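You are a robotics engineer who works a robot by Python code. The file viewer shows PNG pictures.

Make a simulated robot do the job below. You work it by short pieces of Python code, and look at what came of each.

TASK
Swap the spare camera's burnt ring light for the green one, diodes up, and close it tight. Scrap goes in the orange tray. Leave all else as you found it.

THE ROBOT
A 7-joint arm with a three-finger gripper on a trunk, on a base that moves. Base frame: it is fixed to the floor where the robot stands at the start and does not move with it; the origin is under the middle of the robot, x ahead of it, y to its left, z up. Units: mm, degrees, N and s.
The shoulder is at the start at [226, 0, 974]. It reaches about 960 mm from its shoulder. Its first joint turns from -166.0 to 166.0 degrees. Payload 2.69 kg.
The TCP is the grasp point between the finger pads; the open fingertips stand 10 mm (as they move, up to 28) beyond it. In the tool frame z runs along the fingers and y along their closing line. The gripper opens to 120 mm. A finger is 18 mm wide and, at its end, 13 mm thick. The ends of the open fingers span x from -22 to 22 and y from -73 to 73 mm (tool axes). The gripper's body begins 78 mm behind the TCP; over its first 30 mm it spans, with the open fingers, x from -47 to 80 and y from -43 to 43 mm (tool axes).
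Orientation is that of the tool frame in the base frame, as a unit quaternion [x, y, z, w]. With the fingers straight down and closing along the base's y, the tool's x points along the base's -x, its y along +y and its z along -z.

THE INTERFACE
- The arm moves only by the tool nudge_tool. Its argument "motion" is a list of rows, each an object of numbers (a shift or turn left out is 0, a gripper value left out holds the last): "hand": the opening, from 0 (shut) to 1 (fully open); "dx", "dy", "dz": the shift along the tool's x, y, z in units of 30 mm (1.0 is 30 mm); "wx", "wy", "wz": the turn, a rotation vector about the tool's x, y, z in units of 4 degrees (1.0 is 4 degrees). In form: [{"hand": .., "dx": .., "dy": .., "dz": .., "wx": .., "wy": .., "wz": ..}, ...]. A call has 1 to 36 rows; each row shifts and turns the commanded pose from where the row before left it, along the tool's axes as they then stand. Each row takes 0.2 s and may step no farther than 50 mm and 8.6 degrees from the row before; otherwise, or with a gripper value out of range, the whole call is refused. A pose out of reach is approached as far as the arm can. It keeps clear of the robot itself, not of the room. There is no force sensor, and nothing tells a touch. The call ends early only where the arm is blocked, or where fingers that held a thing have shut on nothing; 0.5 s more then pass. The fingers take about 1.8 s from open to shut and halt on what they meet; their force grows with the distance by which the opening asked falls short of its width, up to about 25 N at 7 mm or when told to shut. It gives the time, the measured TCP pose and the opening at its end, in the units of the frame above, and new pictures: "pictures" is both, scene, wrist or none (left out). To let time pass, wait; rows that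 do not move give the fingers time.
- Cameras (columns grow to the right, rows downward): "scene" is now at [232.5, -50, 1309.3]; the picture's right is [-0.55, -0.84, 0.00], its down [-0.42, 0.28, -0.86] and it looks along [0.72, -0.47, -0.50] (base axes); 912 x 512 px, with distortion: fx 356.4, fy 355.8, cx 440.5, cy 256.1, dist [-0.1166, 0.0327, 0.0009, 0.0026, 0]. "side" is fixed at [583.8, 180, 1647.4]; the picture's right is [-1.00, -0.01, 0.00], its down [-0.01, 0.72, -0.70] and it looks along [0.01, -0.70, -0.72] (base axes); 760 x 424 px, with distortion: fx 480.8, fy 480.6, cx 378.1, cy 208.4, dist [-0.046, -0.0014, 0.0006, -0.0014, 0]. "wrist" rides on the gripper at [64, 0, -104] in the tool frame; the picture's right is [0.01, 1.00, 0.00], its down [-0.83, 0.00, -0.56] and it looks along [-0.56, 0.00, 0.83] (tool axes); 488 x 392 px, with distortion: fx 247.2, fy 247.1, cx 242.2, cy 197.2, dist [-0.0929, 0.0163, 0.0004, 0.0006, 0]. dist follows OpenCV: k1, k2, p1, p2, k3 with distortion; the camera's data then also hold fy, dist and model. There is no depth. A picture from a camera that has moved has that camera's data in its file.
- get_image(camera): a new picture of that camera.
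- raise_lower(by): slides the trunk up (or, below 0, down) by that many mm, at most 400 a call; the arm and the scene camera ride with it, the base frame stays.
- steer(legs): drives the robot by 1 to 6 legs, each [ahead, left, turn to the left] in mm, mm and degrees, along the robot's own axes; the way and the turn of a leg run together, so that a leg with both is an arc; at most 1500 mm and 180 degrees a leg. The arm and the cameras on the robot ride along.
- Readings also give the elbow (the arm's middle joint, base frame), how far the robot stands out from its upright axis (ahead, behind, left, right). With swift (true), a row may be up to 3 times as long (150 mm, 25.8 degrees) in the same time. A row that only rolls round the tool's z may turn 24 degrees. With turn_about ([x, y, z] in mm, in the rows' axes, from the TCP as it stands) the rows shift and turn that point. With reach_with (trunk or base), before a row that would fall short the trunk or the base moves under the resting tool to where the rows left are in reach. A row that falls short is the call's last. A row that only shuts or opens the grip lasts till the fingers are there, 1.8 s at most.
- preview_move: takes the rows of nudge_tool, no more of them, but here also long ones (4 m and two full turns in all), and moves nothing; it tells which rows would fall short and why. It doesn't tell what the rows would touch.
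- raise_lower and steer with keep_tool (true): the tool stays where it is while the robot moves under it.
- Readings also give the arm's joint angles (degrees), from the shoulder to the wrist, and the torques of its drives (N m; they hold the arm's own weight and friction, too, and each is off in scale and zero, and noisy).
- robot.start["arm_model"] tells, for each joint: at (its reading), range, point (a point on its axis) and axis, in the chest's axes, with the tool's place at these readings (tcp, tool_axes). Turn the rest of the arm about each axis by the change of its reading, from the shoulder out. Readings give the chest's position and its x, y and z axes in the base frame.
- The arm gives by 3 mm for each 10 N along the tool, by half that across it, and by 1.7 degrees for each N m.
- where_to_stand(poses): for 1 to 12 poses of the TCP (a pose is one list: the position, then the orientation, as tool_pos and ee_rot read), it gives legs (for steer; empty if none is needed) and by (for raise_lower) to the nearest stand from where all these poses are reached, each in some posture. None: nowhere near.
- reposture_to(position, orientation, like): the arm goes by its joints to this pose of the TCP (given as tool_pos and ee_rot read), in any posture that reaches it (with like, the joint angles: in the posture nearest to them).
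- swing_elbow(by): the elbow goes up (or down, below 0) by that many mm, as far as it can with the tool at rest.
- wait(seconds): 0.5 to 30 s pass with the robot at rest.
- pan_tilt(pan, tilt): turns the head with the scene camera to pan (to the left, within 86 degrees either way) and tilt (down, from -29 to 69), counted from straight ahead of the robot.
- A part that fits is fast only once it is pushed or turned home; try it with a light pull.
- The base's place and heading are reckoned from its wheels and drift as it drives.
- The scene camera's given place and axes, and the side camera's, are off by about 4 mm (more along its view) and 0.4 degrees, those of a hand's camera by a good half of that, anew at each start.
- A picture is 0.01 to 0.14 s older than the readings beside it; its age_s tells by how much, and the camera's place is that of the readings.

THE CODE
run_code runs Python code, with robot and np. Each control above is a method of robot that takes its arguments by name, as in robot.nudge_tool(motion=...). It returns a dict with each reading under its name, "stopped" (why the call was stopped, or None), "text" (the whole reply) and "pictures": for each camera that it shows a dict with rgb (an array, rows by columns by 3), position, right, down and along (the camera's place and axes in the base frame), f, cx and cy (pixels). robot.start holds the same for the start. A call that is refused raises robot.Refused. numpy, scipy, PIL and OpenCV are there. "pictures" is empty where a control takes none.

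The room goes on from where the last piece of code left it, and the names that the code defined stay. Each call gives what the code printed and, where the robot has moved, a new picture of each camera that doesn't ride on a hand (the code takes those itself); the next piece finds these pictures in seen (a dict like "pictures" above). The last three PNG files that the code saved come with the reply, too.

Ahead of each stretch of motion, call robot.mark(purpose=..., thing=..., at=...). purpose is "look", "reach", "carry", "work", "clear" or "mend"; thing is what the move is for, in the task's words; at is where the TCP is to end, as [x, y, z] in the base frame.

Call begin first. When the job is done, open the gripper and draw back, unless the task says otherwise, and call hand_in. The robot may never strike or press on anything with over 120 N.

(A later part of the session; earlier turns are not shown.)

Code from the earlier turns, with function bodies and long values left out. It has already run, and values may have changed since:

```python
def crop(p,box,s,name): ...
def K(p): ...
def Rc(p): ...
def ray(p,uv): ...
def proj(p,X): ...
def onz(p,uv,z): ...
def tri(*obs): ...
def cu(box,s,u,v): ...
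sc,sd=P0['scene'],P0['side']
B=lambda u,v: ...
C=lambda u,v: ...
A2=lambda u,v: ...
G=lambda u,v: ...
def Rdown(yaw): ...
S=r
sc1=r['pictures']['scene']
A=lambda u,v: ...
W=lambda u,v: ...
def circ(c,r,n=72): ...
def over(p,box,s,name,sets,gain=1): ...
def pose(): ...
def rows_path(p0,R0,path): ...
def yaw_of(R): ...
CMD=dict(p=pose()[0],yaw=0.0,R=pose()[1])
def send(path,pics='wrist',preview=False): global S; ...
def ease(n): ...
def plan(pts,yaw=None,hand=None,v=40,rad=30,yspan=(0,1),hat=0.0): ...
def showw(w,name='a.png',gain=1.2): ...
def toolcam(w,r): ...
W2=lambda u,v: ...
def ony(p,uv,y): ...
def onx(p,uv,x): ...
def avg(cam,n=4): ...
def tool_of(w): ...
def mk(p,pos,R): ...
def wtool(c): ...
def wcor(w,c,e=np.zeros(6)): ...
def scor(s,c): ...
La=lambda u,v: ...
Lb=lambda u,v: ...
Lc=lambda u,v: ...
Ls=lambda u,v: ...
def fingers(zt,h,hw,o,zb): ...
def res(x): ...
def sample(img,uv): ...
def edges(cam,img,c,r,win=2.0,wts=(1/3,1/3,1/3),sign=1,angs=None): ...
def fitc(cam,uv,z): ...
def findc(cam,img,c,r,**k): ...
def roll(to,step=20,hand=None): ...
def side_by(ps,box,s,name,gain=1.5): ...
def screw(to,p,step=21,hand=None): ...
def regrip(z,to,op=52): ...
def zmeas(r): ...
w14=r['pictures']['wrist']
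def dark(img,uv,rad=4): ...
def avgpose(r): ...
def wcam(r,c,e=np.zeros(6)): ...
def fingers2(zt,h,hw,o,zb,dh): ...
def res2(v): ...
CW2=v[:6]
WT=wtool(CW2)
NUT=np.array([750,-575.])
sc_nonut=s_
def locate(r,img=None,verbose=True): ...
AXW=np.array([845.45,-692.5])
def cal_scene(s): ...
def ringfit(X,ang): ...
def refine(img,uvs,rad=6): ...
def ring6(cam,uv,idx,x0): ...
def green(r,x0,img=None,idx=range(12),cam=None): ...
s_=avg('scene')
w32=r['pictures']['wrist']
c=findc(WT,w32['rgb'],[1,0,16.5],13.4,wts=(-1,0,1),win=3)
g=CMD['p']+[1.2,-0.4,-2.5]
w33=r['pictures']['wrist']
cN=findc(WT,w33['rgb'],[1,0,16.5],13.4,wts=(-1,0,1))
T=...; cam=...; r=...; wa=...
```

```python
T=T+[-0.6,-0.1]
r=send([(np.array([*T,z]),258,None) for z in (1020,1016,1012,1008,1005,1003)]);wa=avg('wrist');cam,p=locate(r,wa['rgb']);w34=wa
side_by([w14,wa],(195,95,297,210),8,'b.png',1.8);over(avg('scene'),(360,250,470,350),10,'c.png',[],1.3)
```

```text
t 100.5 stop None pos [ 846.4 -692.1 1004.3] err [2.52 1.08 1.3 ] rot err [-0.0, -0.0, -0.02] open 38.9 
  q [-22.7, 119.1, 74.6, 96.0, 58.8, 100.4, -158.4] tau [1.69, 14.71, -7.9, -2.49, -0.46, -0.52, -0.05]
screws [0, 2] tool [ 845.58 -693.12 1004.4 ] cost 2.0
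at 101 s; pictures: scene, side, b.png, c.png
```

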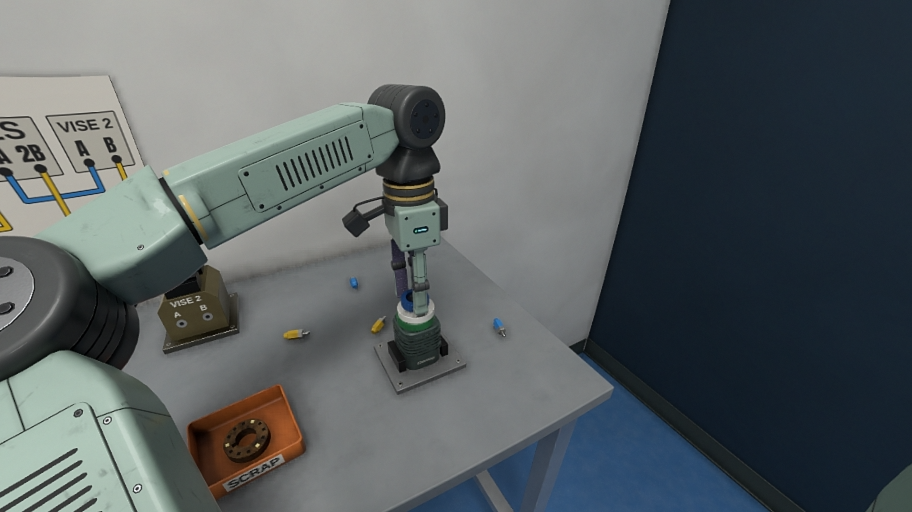

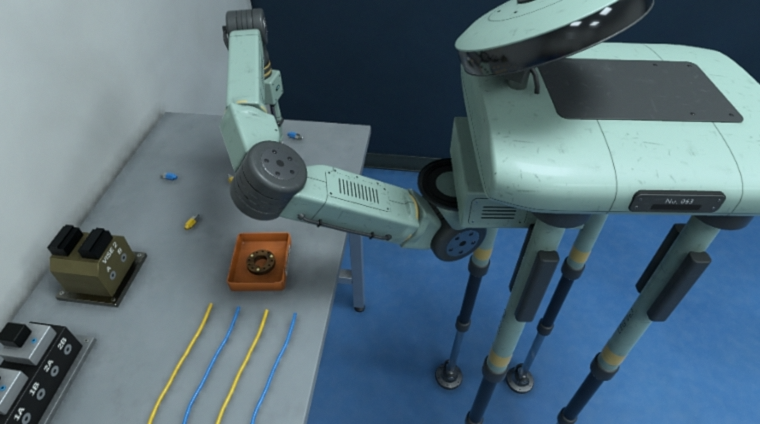

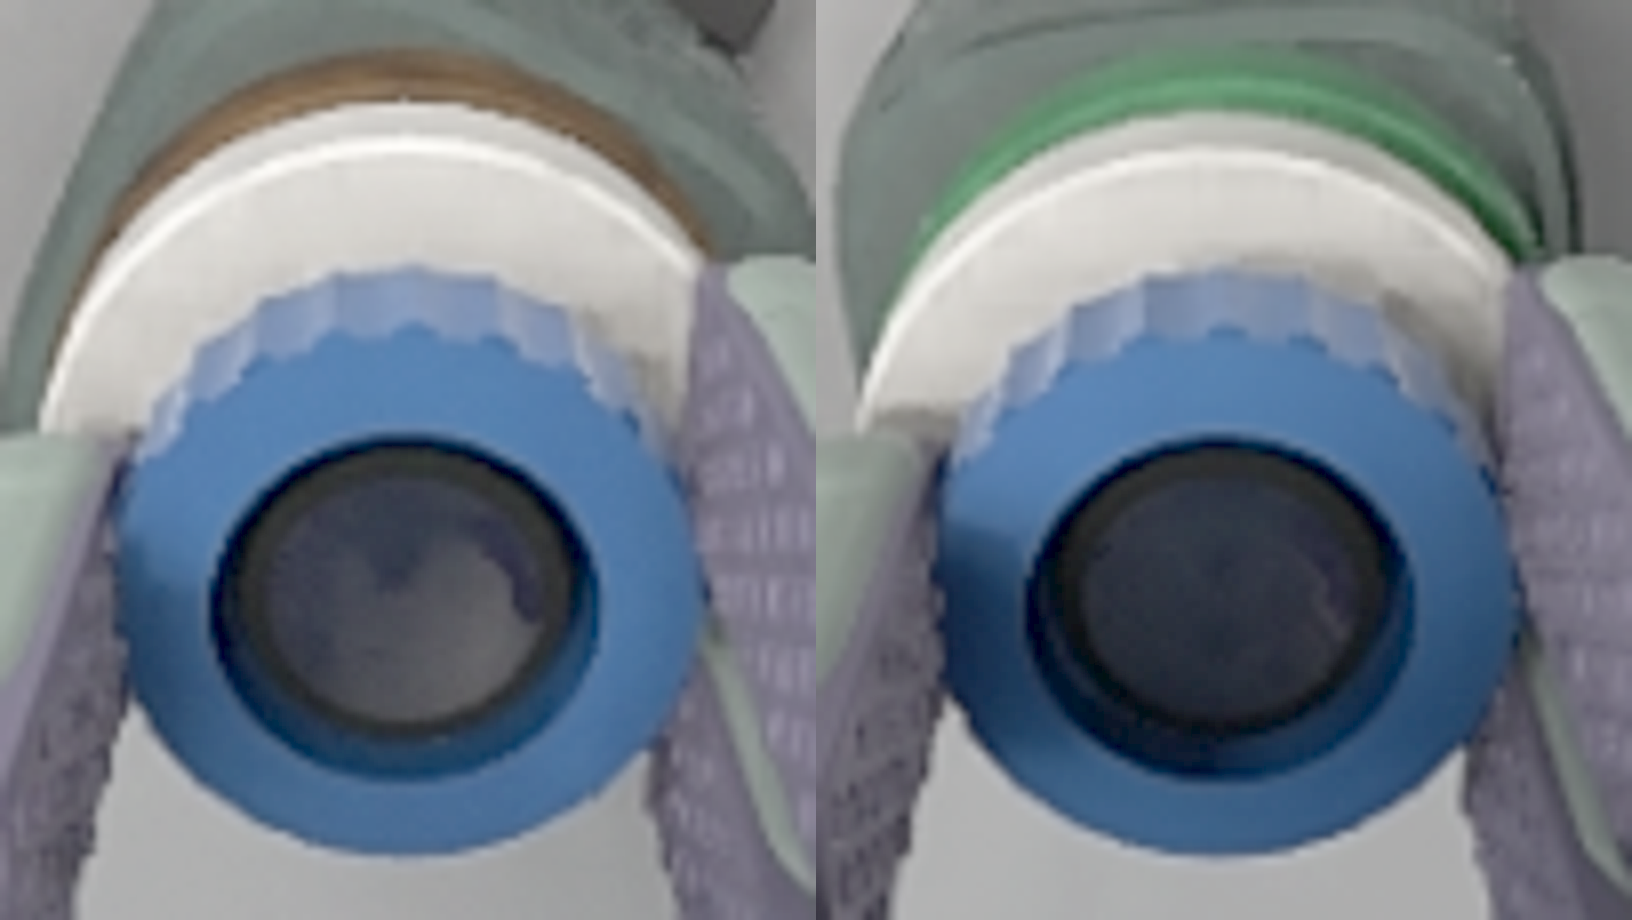

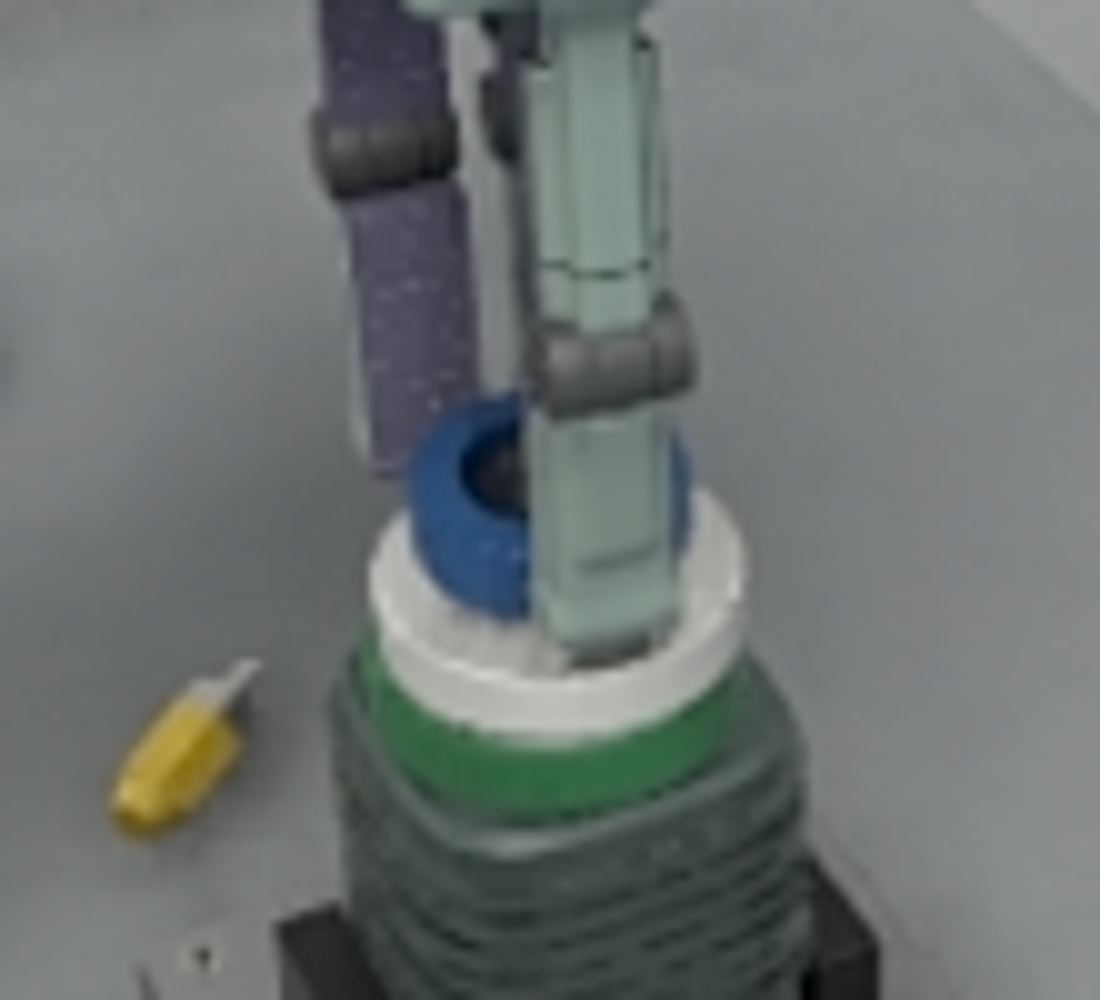

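```python
AX=np.array([844.6,-692.8])
robot.mark(purpose='work',thing="retaining nut",at=[*AXW,1000])
r=send(screw(-70,[*AX,1002.2]));wa=avg('wrist');cam,p=locate(r,wa['rgb']);w35=wa
print(findc(WT,wa['rgb'],cN[0],13.4,wts=(0,0,1))[:3])
side_by([w14,wa],(195,95,297,210),8,'b.png',1.8);over(avg('scene'),(360,250,470,350),10,'c.png',[],1.3)
```

```text
t 104.4 stop None pos [ 844.8 -691.8 1002.3] err [0.2 1.  0.1] rot err [-0.03, 0.16, -0.21] open 38.9 
  q [-18.9, 109.3, 66.8, 96.0, 66.9, 109.6, 164.9] tau [-0.56, 16.02, -8.87, -1.74, 0.01, -0.18, 0.06]
screws [0, 1, 2] tool [ 845.99 -693.25 1002.8 ] cost 6.2
(array([ 0.59, -0.12, 16.5 ]), np.float64(13.375007946544732), np.float64(0.014164861243997073))
at 104 s; pictures: scene, side, b.png, c.png
```

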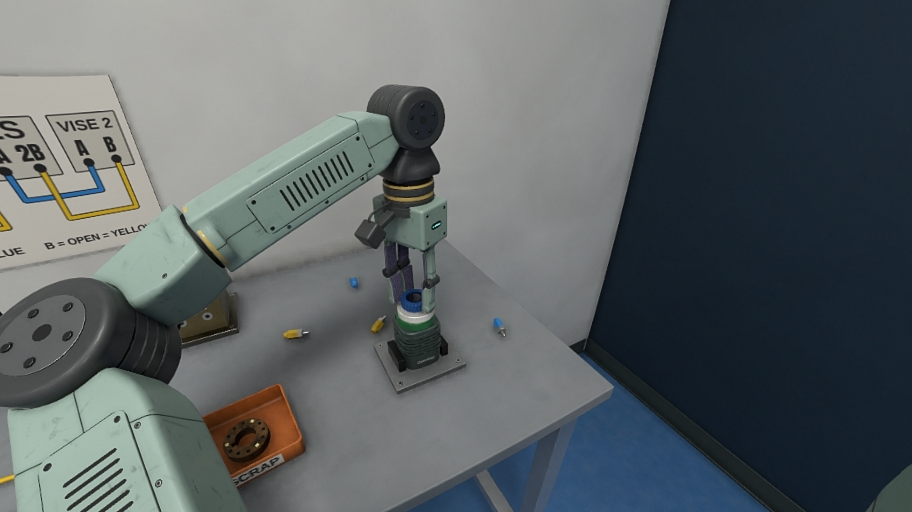

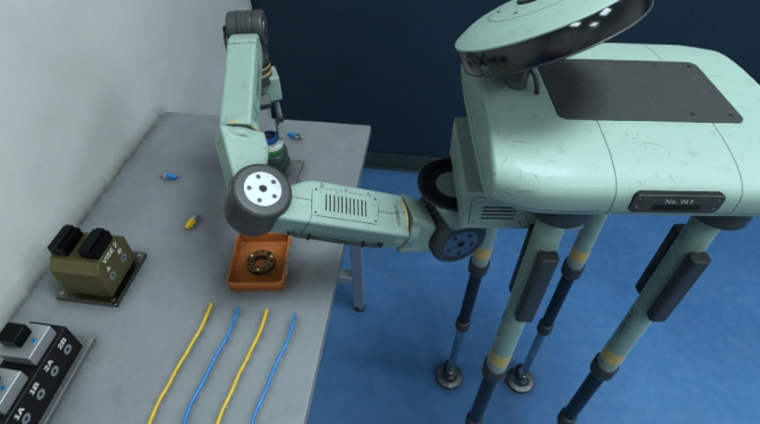

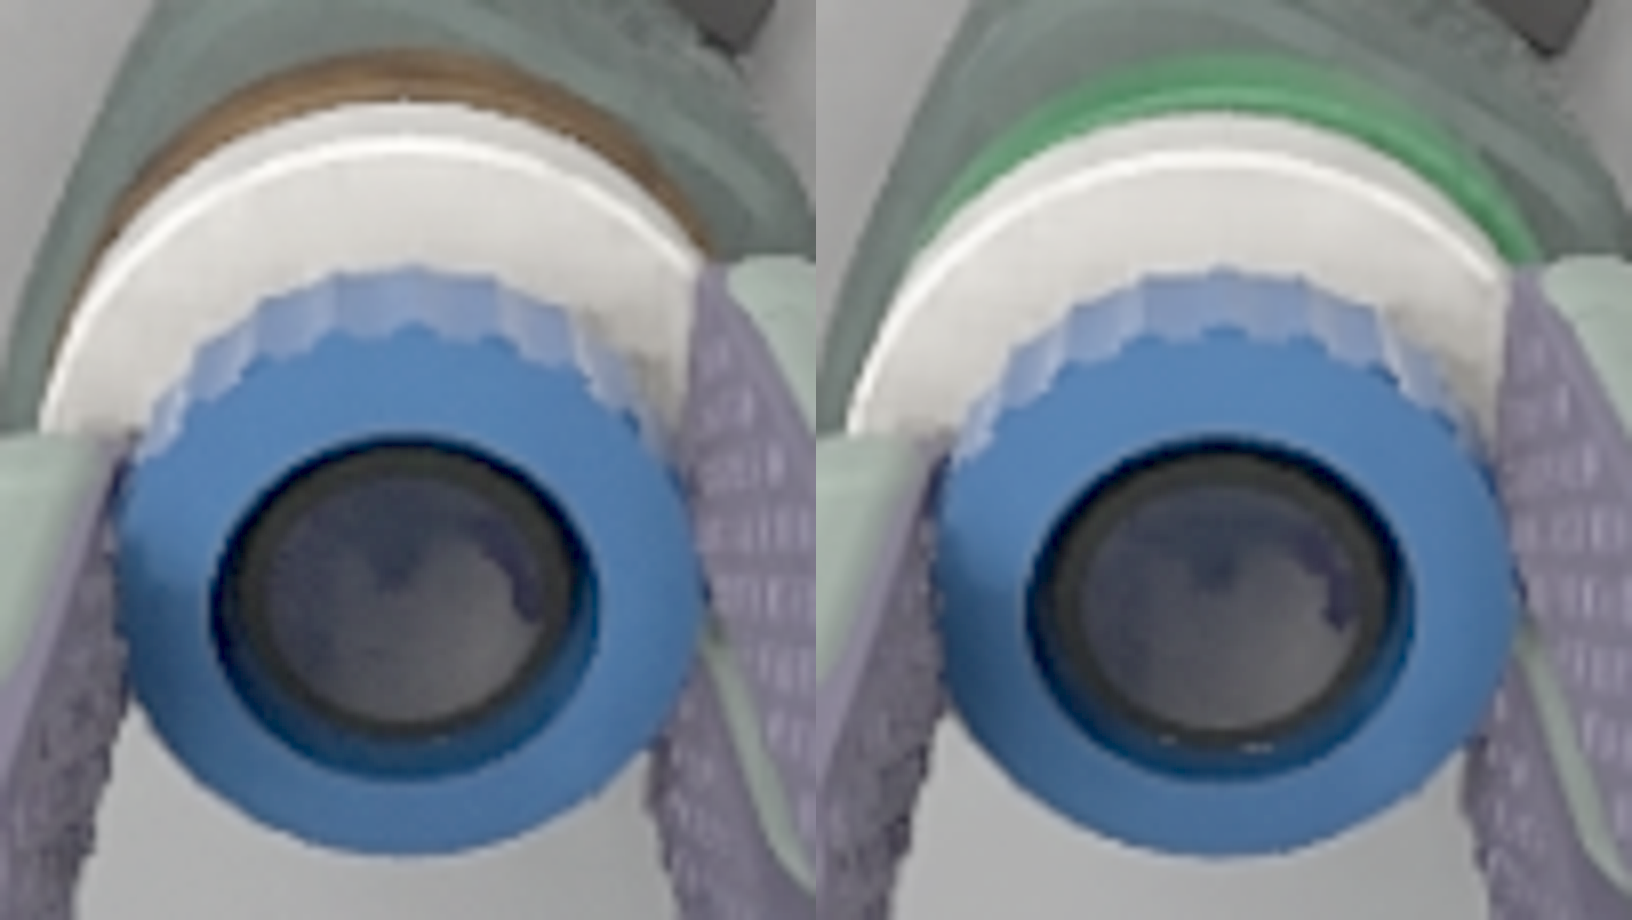

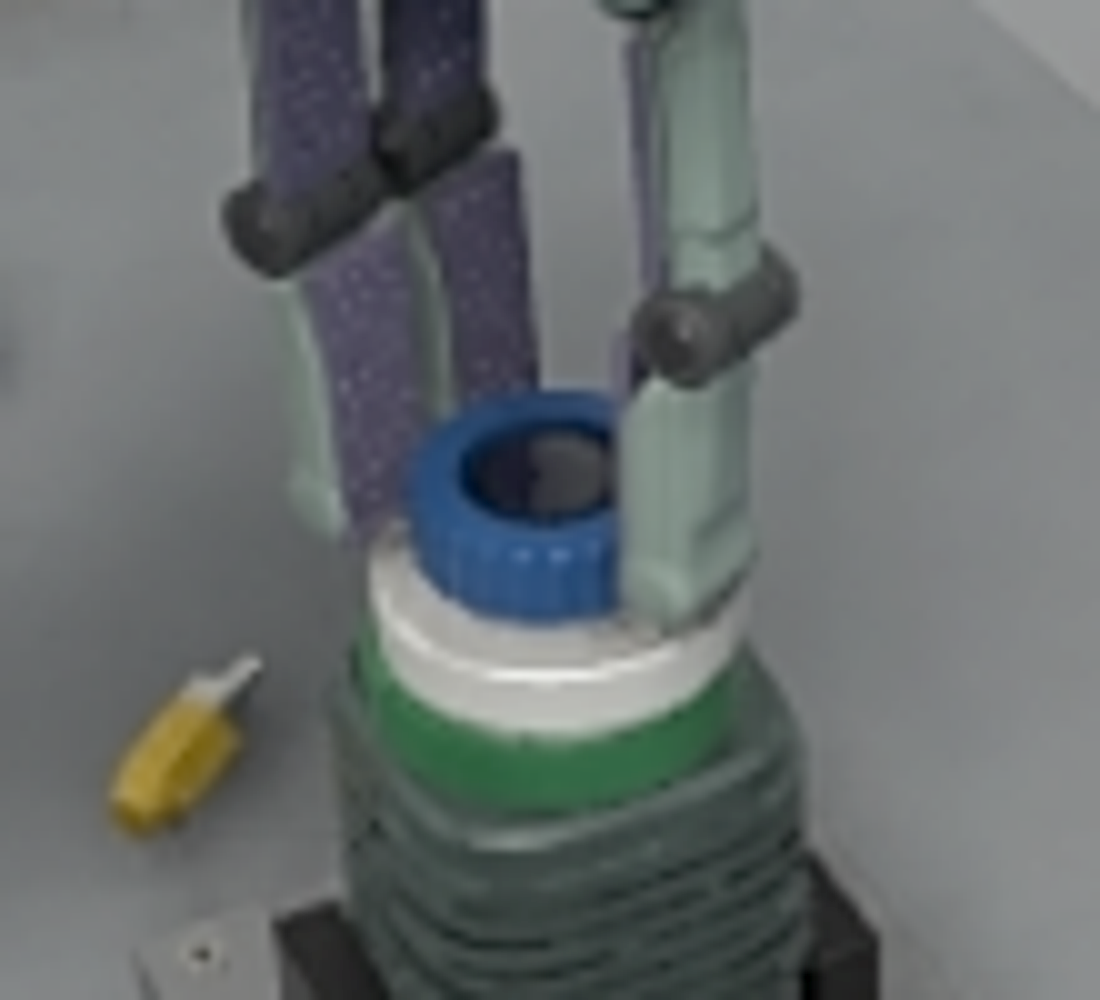

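```python
for zg in (1004.6,1003.3):
    r=regrip(zg,245);w_=r['pictures']['wrist'];c=findc(WT,w_['rgb'],[0.8,0,16.5],13.4,wts=(0,0,1));print(c[:3]);locate(r)
    if r['stopped'] or not 37<r['opening']<43 or not 13.05<c[1]<13.55: break
    r=send(screw(-70,[*AX,zg-1.8]));wa=avg('wrist');cam,p=locate(r,wa['rgb'])
    print(findc(WT,wa['rgb'],cN[0],13.4,wts=(0,0,1))[:3])
    if r['stopped'] or abs(r['joint torques'][6])>0.25: break
side_by([w_,wa],(195,95,297,210),8,'b.png',1.8);over(avg('scene'),(360,250,470,350),10,'c.png',[],1.3)
```

```text
t 109.0 stop None pos [ 845.5 -692.6 1003.8] err [ 0.9  0.2 -0.8] rot err [-0.04, -0.16, -0.07] open 38.9 
  q [-22.7, 118.7, 74.2, 96.3, 59.4, 100.6, -145.9] tau [-0.27, 15.85, -9.33, -4.17, -0.13, 0.1, 0.04]
(array([ 1.15, -0.11, 16.5 ]), np.float64(13.268053659644186), np.float64(0.004619808388797608))
screws [0, 2] tool [ 845.5  -693.2  1004.16] cost 1.4
t 112.8 stop None pos [ 846.3 -693.3 1003.2] err [ 1.7 -0.5  0.4] rot err [0.16, 0.03, -0.37] open 38.9 
  q [-18.3, 107.8, 65.6, 96.2, 68.2, 111.1, 164.2] tau [0.2, 17.11, -9.78, -1.31, -0.51, 0.64, 0.11]
screws [0, 1, 2] tool [ 845.93 -693.19 1002.68] cost 6.1
(array([ 1.14, -0.12, 16.5 ]), np.float64(13.266435024559094), np.float64(0.009293030855117124))
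t 117.5 stop None pos [ 846.2 -692.9 1003.2] err [ 1.6 -0.1 -0.1] rot err [-0.29, -0.18, -0.07] open 38.9 
  q [-22.2, 116.5, 72.3, 96.5, 61.1, 102.3, -147.0] tau [0.55, 16.38, -9.34, -3.24, -0.59, 0.48, 0.08]
(array([ 0.87, -0.07, 16.5 ]), np.float64(13.239275771994585), np.float64(0.006973541284327922))
screws [0, 2] tool [ 845.67 -693.03 1002.94] cost 1.2
t 121.3 stop None pos [ 844.9 -693.5 1001.9] err [ 0.3 -0.7  0.4] rot err [-0.07, -0.09, -0.21] open 38.9 
  q [-18.9, 108.8, 66.5, 96.5, 67.5, 109.8, 164.4] tau [1.03, 16.32, -9.01, -0.96, -0.76, 0.17, 0.07]
screws [0, 1, 2] tool [ 845.67 -692.94 1001.3 ] cost 9.1
(array([ 0.89, -0.14, 16.5 ]), np.float64(13.253349079807293), np.float64(0.014166670262508951))
at 121 s; pictures: scene, side, b.png, c.png
```

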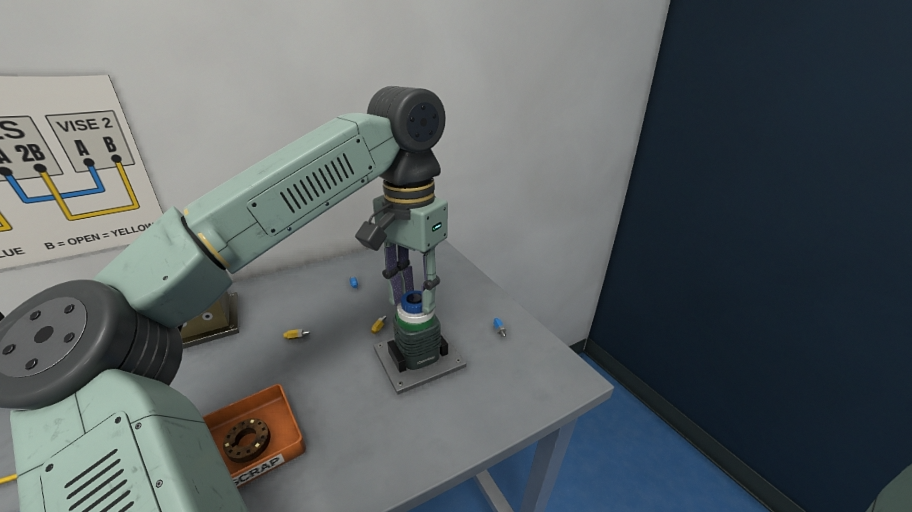

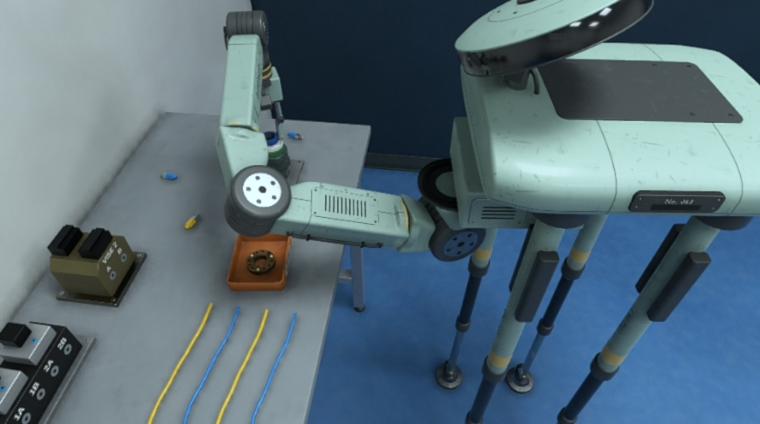

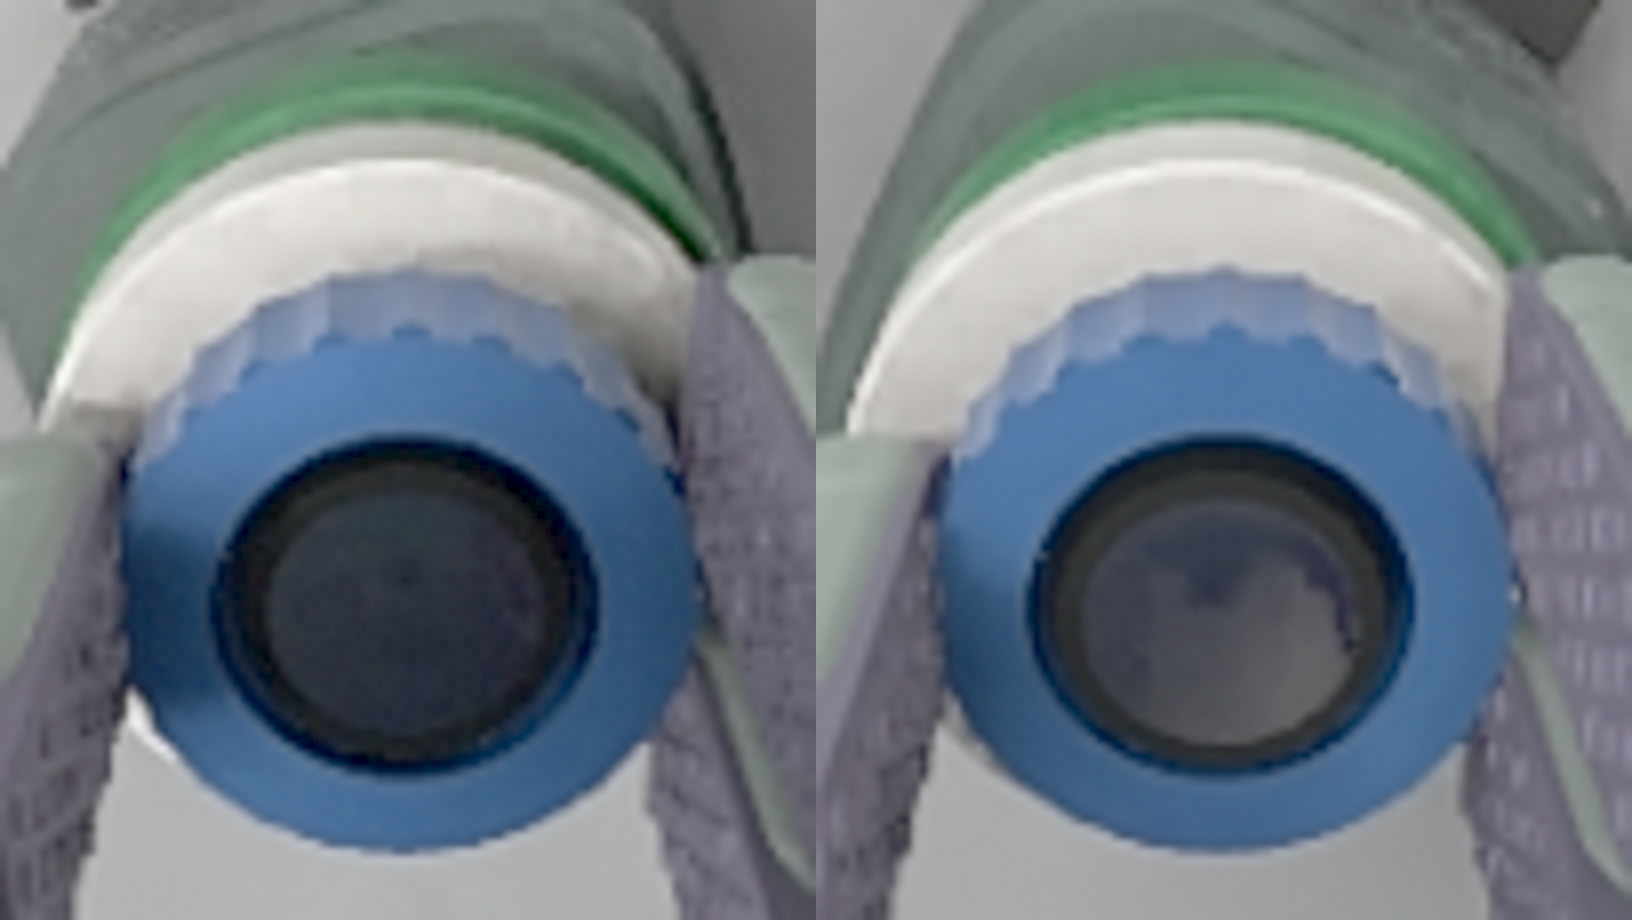

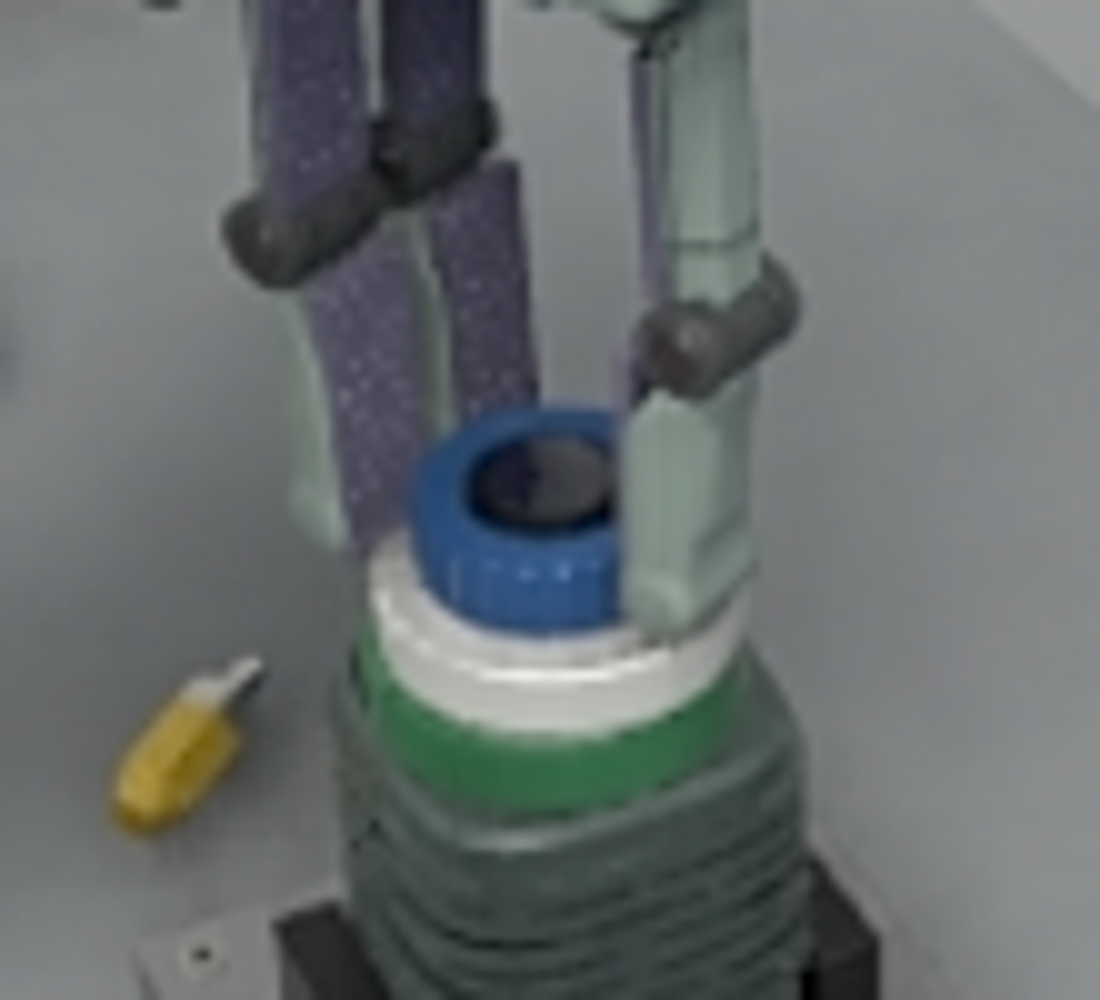

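```python
def knurl(img):
    c,rad,_,_=findc(WT,img,[0.8,0,16.5],13.3,wts=(0,0,1));k=rad/13.36
    t=np.radians(np.arange(-45,45,0.5));X=np.c_[c[0]+20.2*k*np.cos(t),c[1]+20.2*k*np.sin(t),np.full(len(t),c[2])]
    v=sample(img.astype(float),proj(WT,X))[:,0];v=(v-np.polyval(np.polyfit(t,v,3),t))*np.hanning(len(t))
    z=(v*np.exp(24j*t)).sum();return round(np.degrees(np.angle(z))/24,2),round(abs(z)/len(t),2),c[:2].round(2).tolist(),round(rad,2)
r=regrip(1001.8,200);print(knurl(r['pictures']['wrist']['rgb']));w36=r['pictures']['wrist']
for yw in (140,110,90,70,50,30):
    n=int(np.ceil((CMD['yaw']-yw)/10));g=np.array([*AX,1001.2])
    path=[(CMD['p'],y,None) for y in np.linspace(CMD['yaw'],yw,n+1)[1:]]
    r=send(path);print('   ',yw,knurl(r['pictures']['wrist']['rgb']))
    if r['stopped'] or abs(r['joint torques'][6])>0.25 or r['opening']>39.7: break
wa=avg('wrist');locate(r,wa['rgb'])
side_by([w36,wa],(195,95,297,210),8,'b.png',1.8);over(avg('scene'),(360,250,470,350),10,'c.png',[],1.3)
```

```text
t 125.3 stop None pos [ 846.1 -693.2 1001.2] err [ 1.5 -0.4 -0.6] rot err [-0.09, -0.13, -0.3] open 38.9 
  q [-22.5, 117.4, 73.5, 96.8, 60.4, 101.1, -101.3] tau [-0.03, 16.06, -9.47, -4.39, 0.06, 0.13, 0.11]
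(np.float64(-6.78), np.float64(1.33), [0.23, -0.09], np.float64(13.36))
t 126.9 stop None pos [ 846.  -693.4 1000.9] err [ 1.4 -0.6 -0.9] rot err [-0.15, -0.07, 0.12] open 38.9 
  q [-19.3, 109.1, 67.0, 96.7, 67.1, 109.0, -45.6] tau [0.09, 16.87, -9.84, -2.04, -0.58, 0.51, 0.08]
    140 (np.float64(-6.55), np.float64(0.38), [0.22, -0.1], np.float64(13.34))
t 127.9 stop None pos [ 846.  -693.5 1000.8] err [ 1.4 -0.7 -1. ] rot err [-0.09, 0.07, -0.05] open 38.9 
  q [-20.0, 110.6, 68.4, 96.7, 65.8, 107.4, -14.7] tau [0.24, 17.26, -10.58, -2.2, -0.44, 0.32, -0.01]
    110 (np.float64(-6.99), np.float64(1.37), [0.23, -0.12], np.float64(13.36))
t 129.0 stop None pos [ 845.9 -693.5 1000.7] err [ 1.3 -0.7 -1.1] rot err [-0.16, 0.0, 0.0] open 38.9 
  q [-19.5, 109.9, 67.6, 96.6, 66.4, 108.4, 4.9] tau [-0.38, 19.1, -12.49, -3.8, 0.13, -0.11, 0.04]
    90 (np.float64(-7.31), np.float64(1.83), [0.23, -0.09], np.float64(13.4))
t 129.8 stop None pos [ 845.9 -693.5 1000.7] err [ 1.3 -0.7 -1.1] rot err [-0.13, 0.19, 0.05] open 38.9 
  q [-19.8, 110.6, 68.3, 96.5, 65.7, 107.7, 25.2] tau [0.09, 19.83, -12.37, -4.2, 0.36, -0.17, 0.24]
    70 (np.float64(-7.31), np.float64(4.32), [0.22, -0.07], np.float64(13.41))
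t 130.7 stop None pos [ 845.8 -693.4 1001.3] err [ 1.2 -0.6 -0.5] rot err [-0.15, 0.06, 0.82] open 39.8 
  q [-20.0, 110.8, 68.3, 96.7, 65.7, 107.4, 44.4] tau [-0.09, 18.47, -12.39, -3.75, 0.41, -0.13, 0.62]
    50 (np.float64(3.44), np.float64(5.33), [0.6, -0.06], np.float64(13.33))
screws [0, 1, 3] tool [ 845.72 -692.47 1000.69] cost 5.3
at 131 s; pictures: scene, side, b.png, c.png
```

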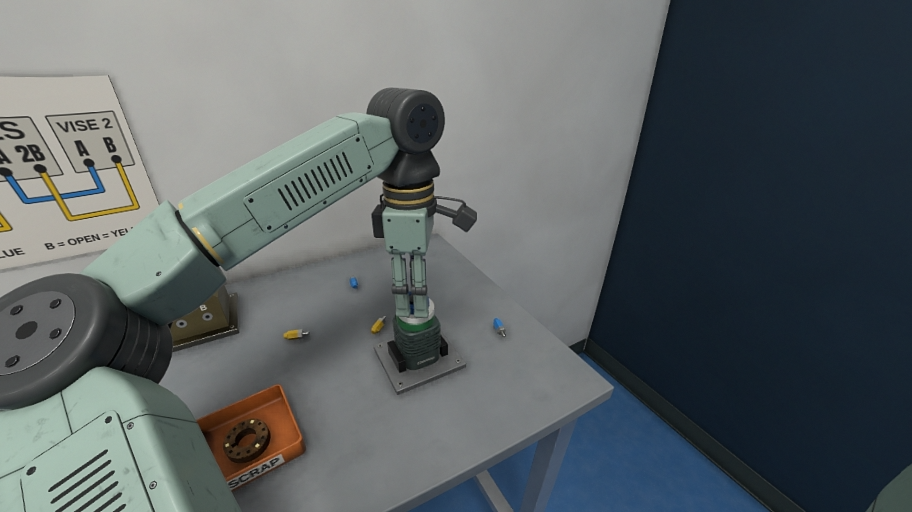

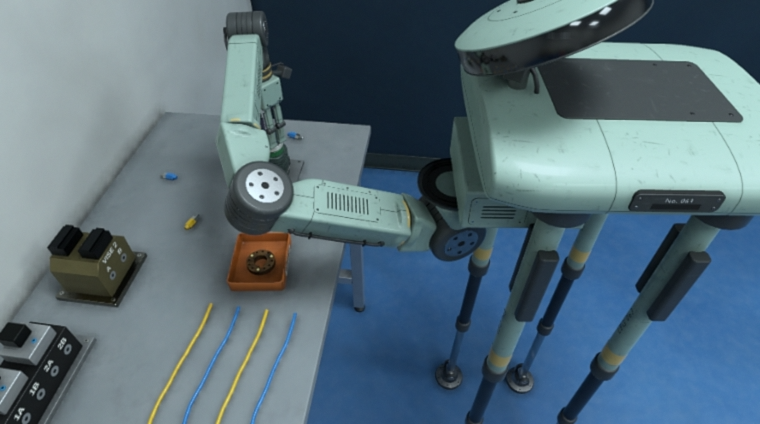

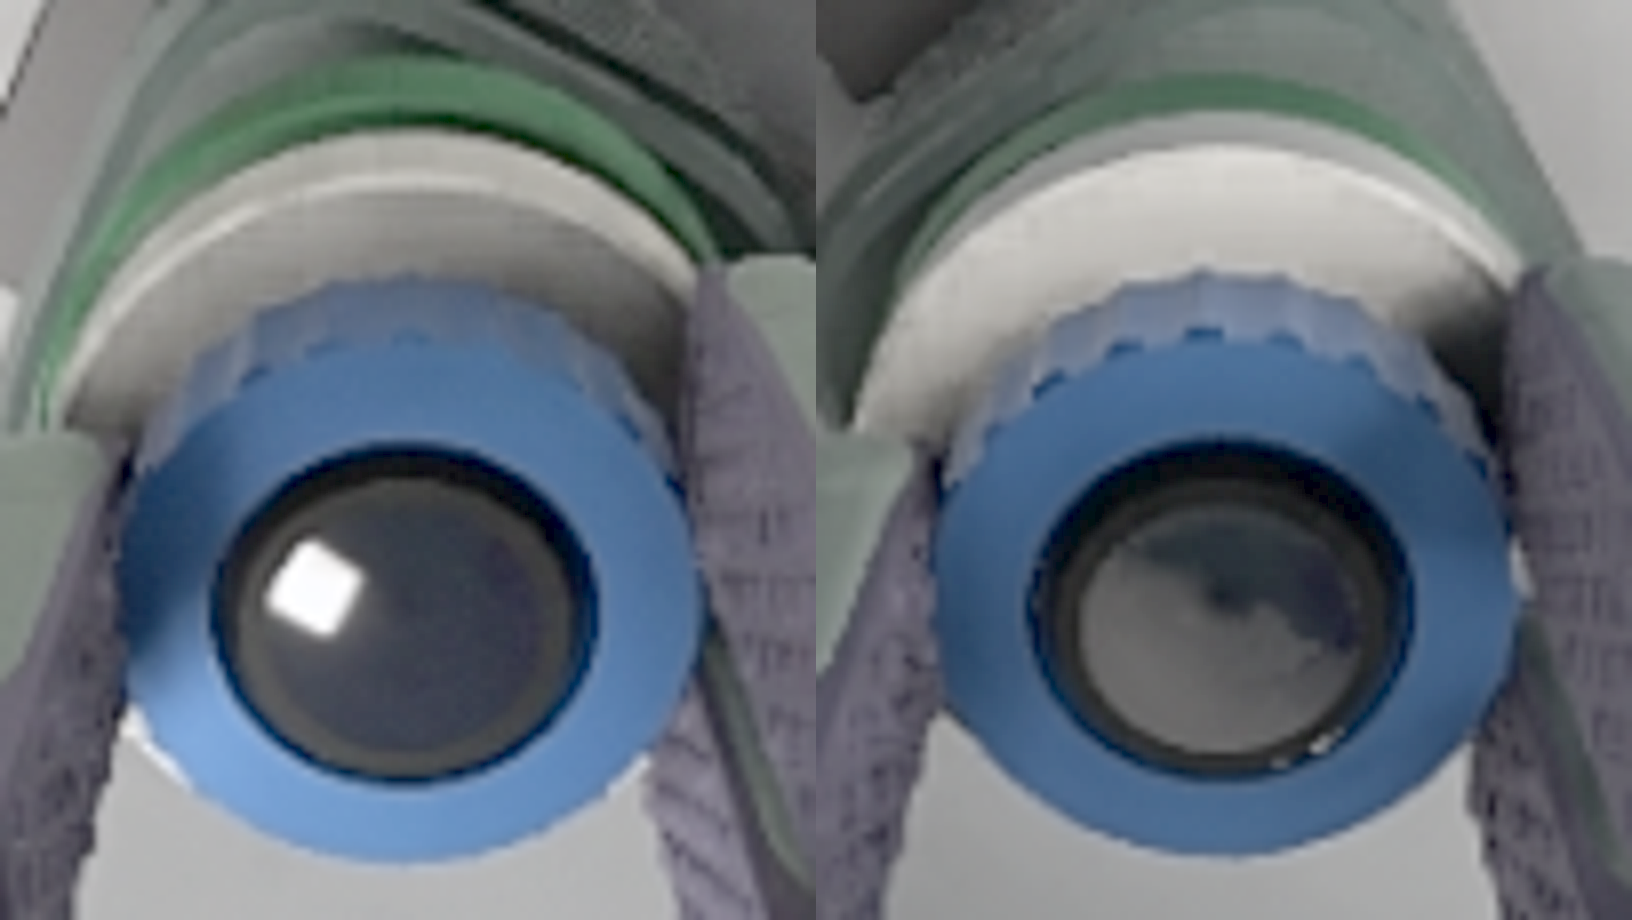

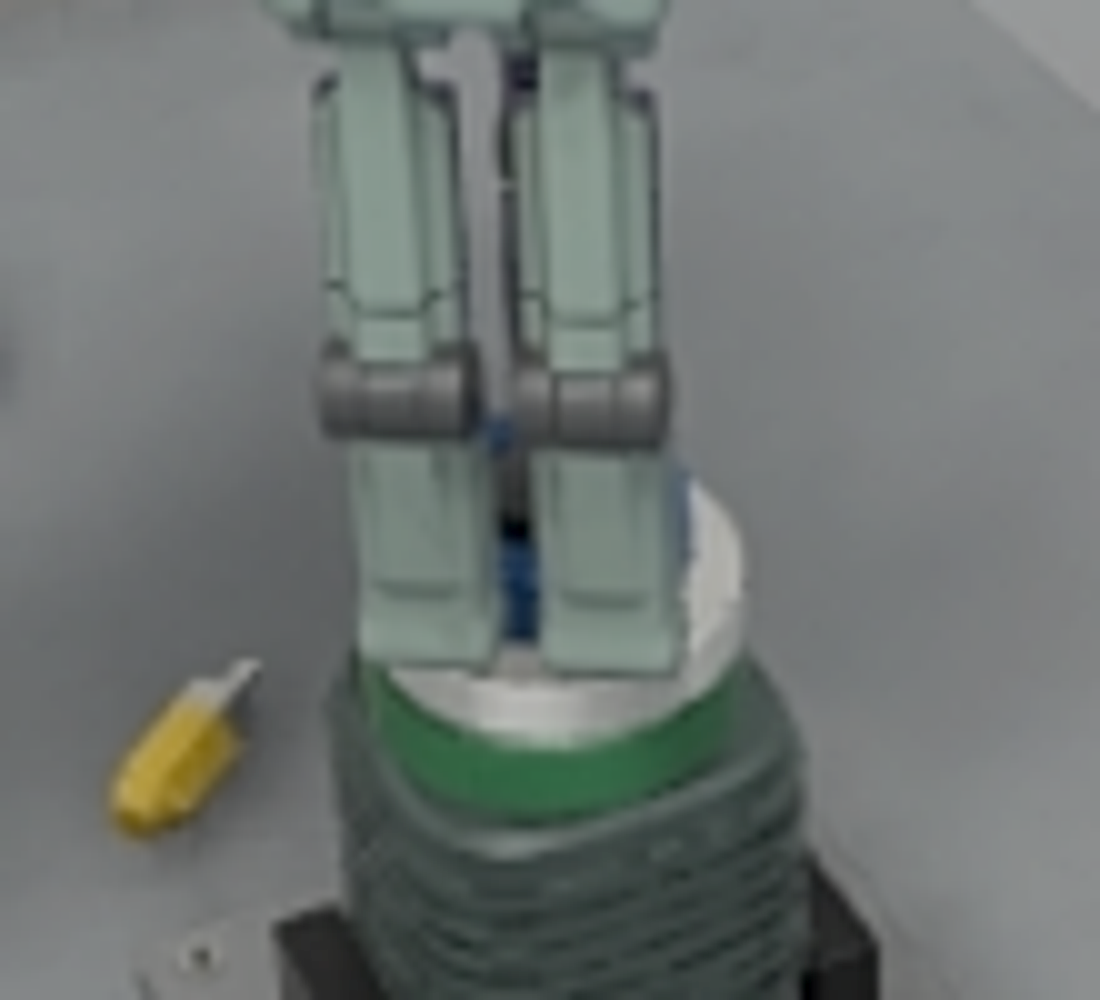

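```python
k0=knurl(wa['rgb']);q0=S['joint angles'][6];y0=yaw_of(pose()[1]);w37=wa
r=send([(CMD['p'],45,None),(CMD['p'],40,None)]);wa=avg('wrist');k1=knurl(wa['rgb'])
print(k0,k1,'hand turned',y0-yaw_of(pose()[1]),'slip',(k0[0]-k1[0])%15)
side_by([w37,wa],(195,95,297,210),8,'b.png',1.8)
```

```text
t 131.4 stop None pos [ 847.4 -692.  1001. ] err [ 2.8  0.8 -0.8] rot err [-0.15, 0.07, 0.5] open 39.8 
  q [-19.4, 109.5, 67.2, 96.4, 66.7, 108.8, 54.3] tau [0.14, 19.1, -11.5, -1.27, -1.38, 0.43, 0.34]
(np.float64(3.45), np.float64(5.63), [0.6, -0.07], np.float64(13.34)) (np.float64(-6.32), np.float64(6.19), [2.44, 0.45], np.float64(13.24)) hand turned 10.328213186932366 slip 9.77
at 131 s; pictures: scene, side, b.png
```

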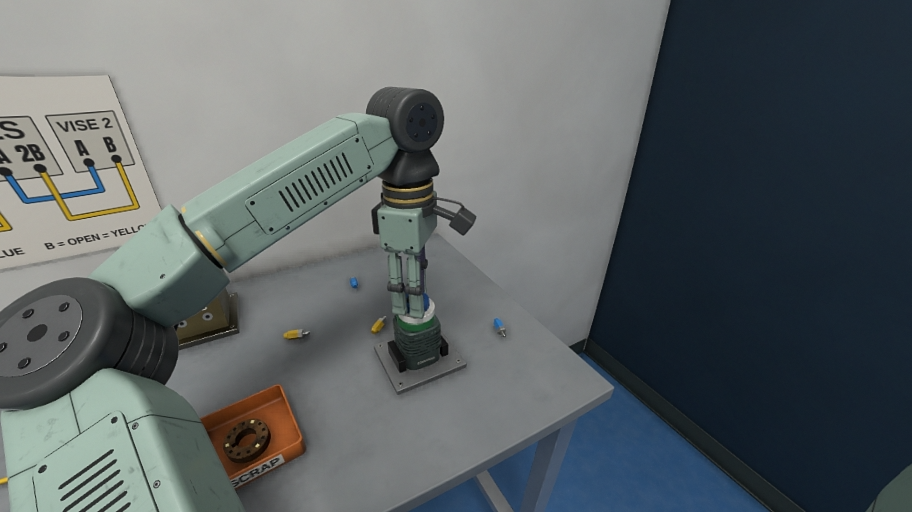

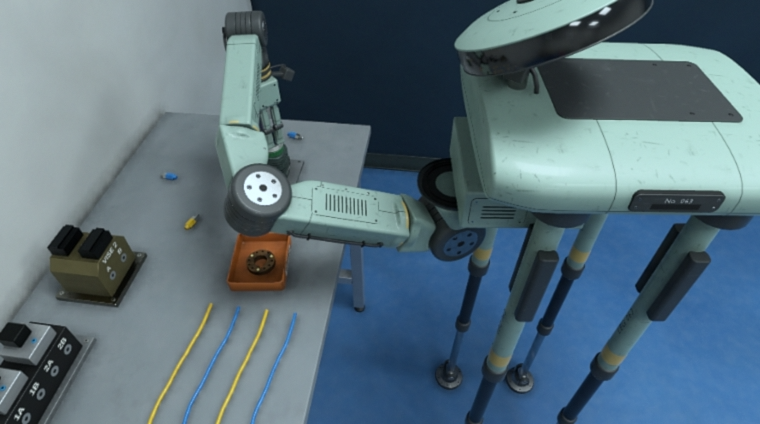

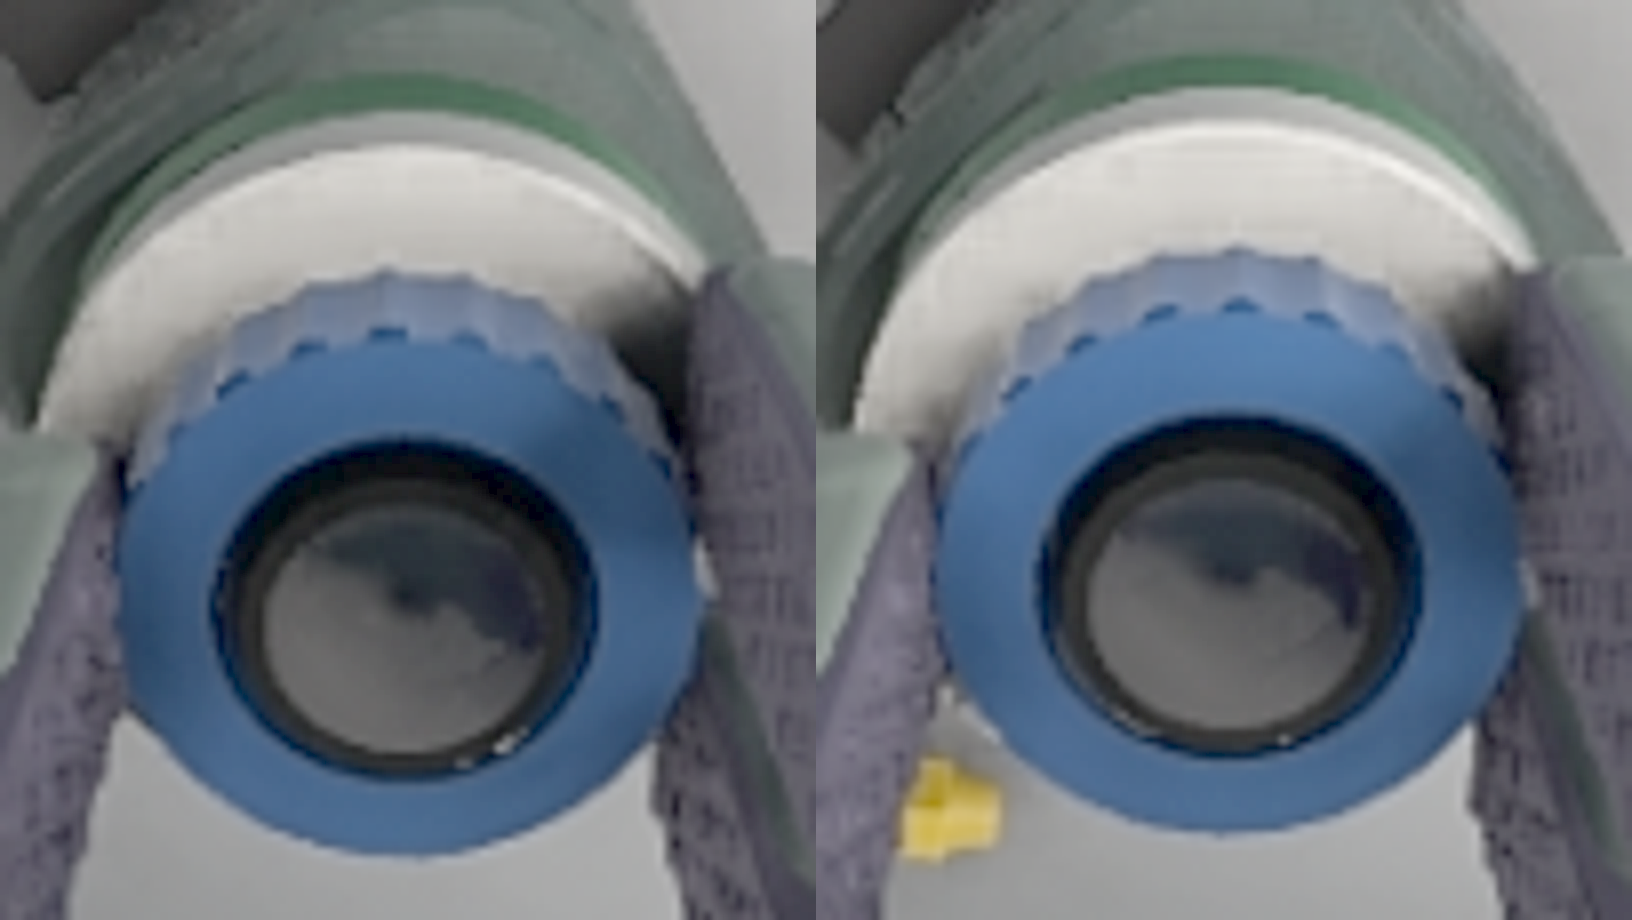

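```python
robot.mark(purpose='clear',thing="spare camera",at=[730,-705,1090])
r=send([(CMD['p'],40,62)]+plan([[*AX,1065],[730,-705,1090]],v=34,rad=30,hand=120,hat=0.3))
print(r['text']);showw(avg('wrist'),'a.png')
s_=avg('scene');side_by([sc1,s_],(375,280,470,400),8,'b.png',1.5)
side_by([sd,avg('side')],(0,100,380,424),2.2,'c.png',1.0)
```

```text
t 134.5 stop None pos [ 731.7 -702.7 1091. ] err [1.7 2.3 1. ] rot err [-0.11, -0.04, -0.12] open 119.6 
  q [-17.4, 119.5, 57.0, 100.0, 52.2, 112.2, 40.5] tau [0.21, 13.37, -8.18, -4.59, 0.02, -0.07, 0.12]
time: 134.5
tool_pos: [731.7, -702.7, 1091.0]
ee_rot: [-0.341, 0.94, -0.001, 0.0]
opening: 119.6
joint angles: [-17.4, 119.5, 57.0, 100.0, 52.2, 112.2, 40.5]
joint torques: [0.21, 13.37, -8.18, -4.59, 0.02, -0.07, 0.12]
elbow: [754.9, -380.1, 1168.1]
joints allow a turn about the tool's z of: [130.0, -210.0]
trunk travel left (down, up): [-551.0, 63.0]
robot x, y, heading: [233.0, -437.0, -0.4]
stands out: [595.0, 306.0, 306.0, 329.0]
chest position: [359.6, -438.5, 975.1]
chest axes: [[1.0, -0.0048, -0.0001], [0.0048, 1.0, 0.0], [0.0001, 0.0, 1.0]]
head pan, tilt: [-33.1, 30.2]
at 135 s; pictures: scene, side, a.png, b.png, c.png
```

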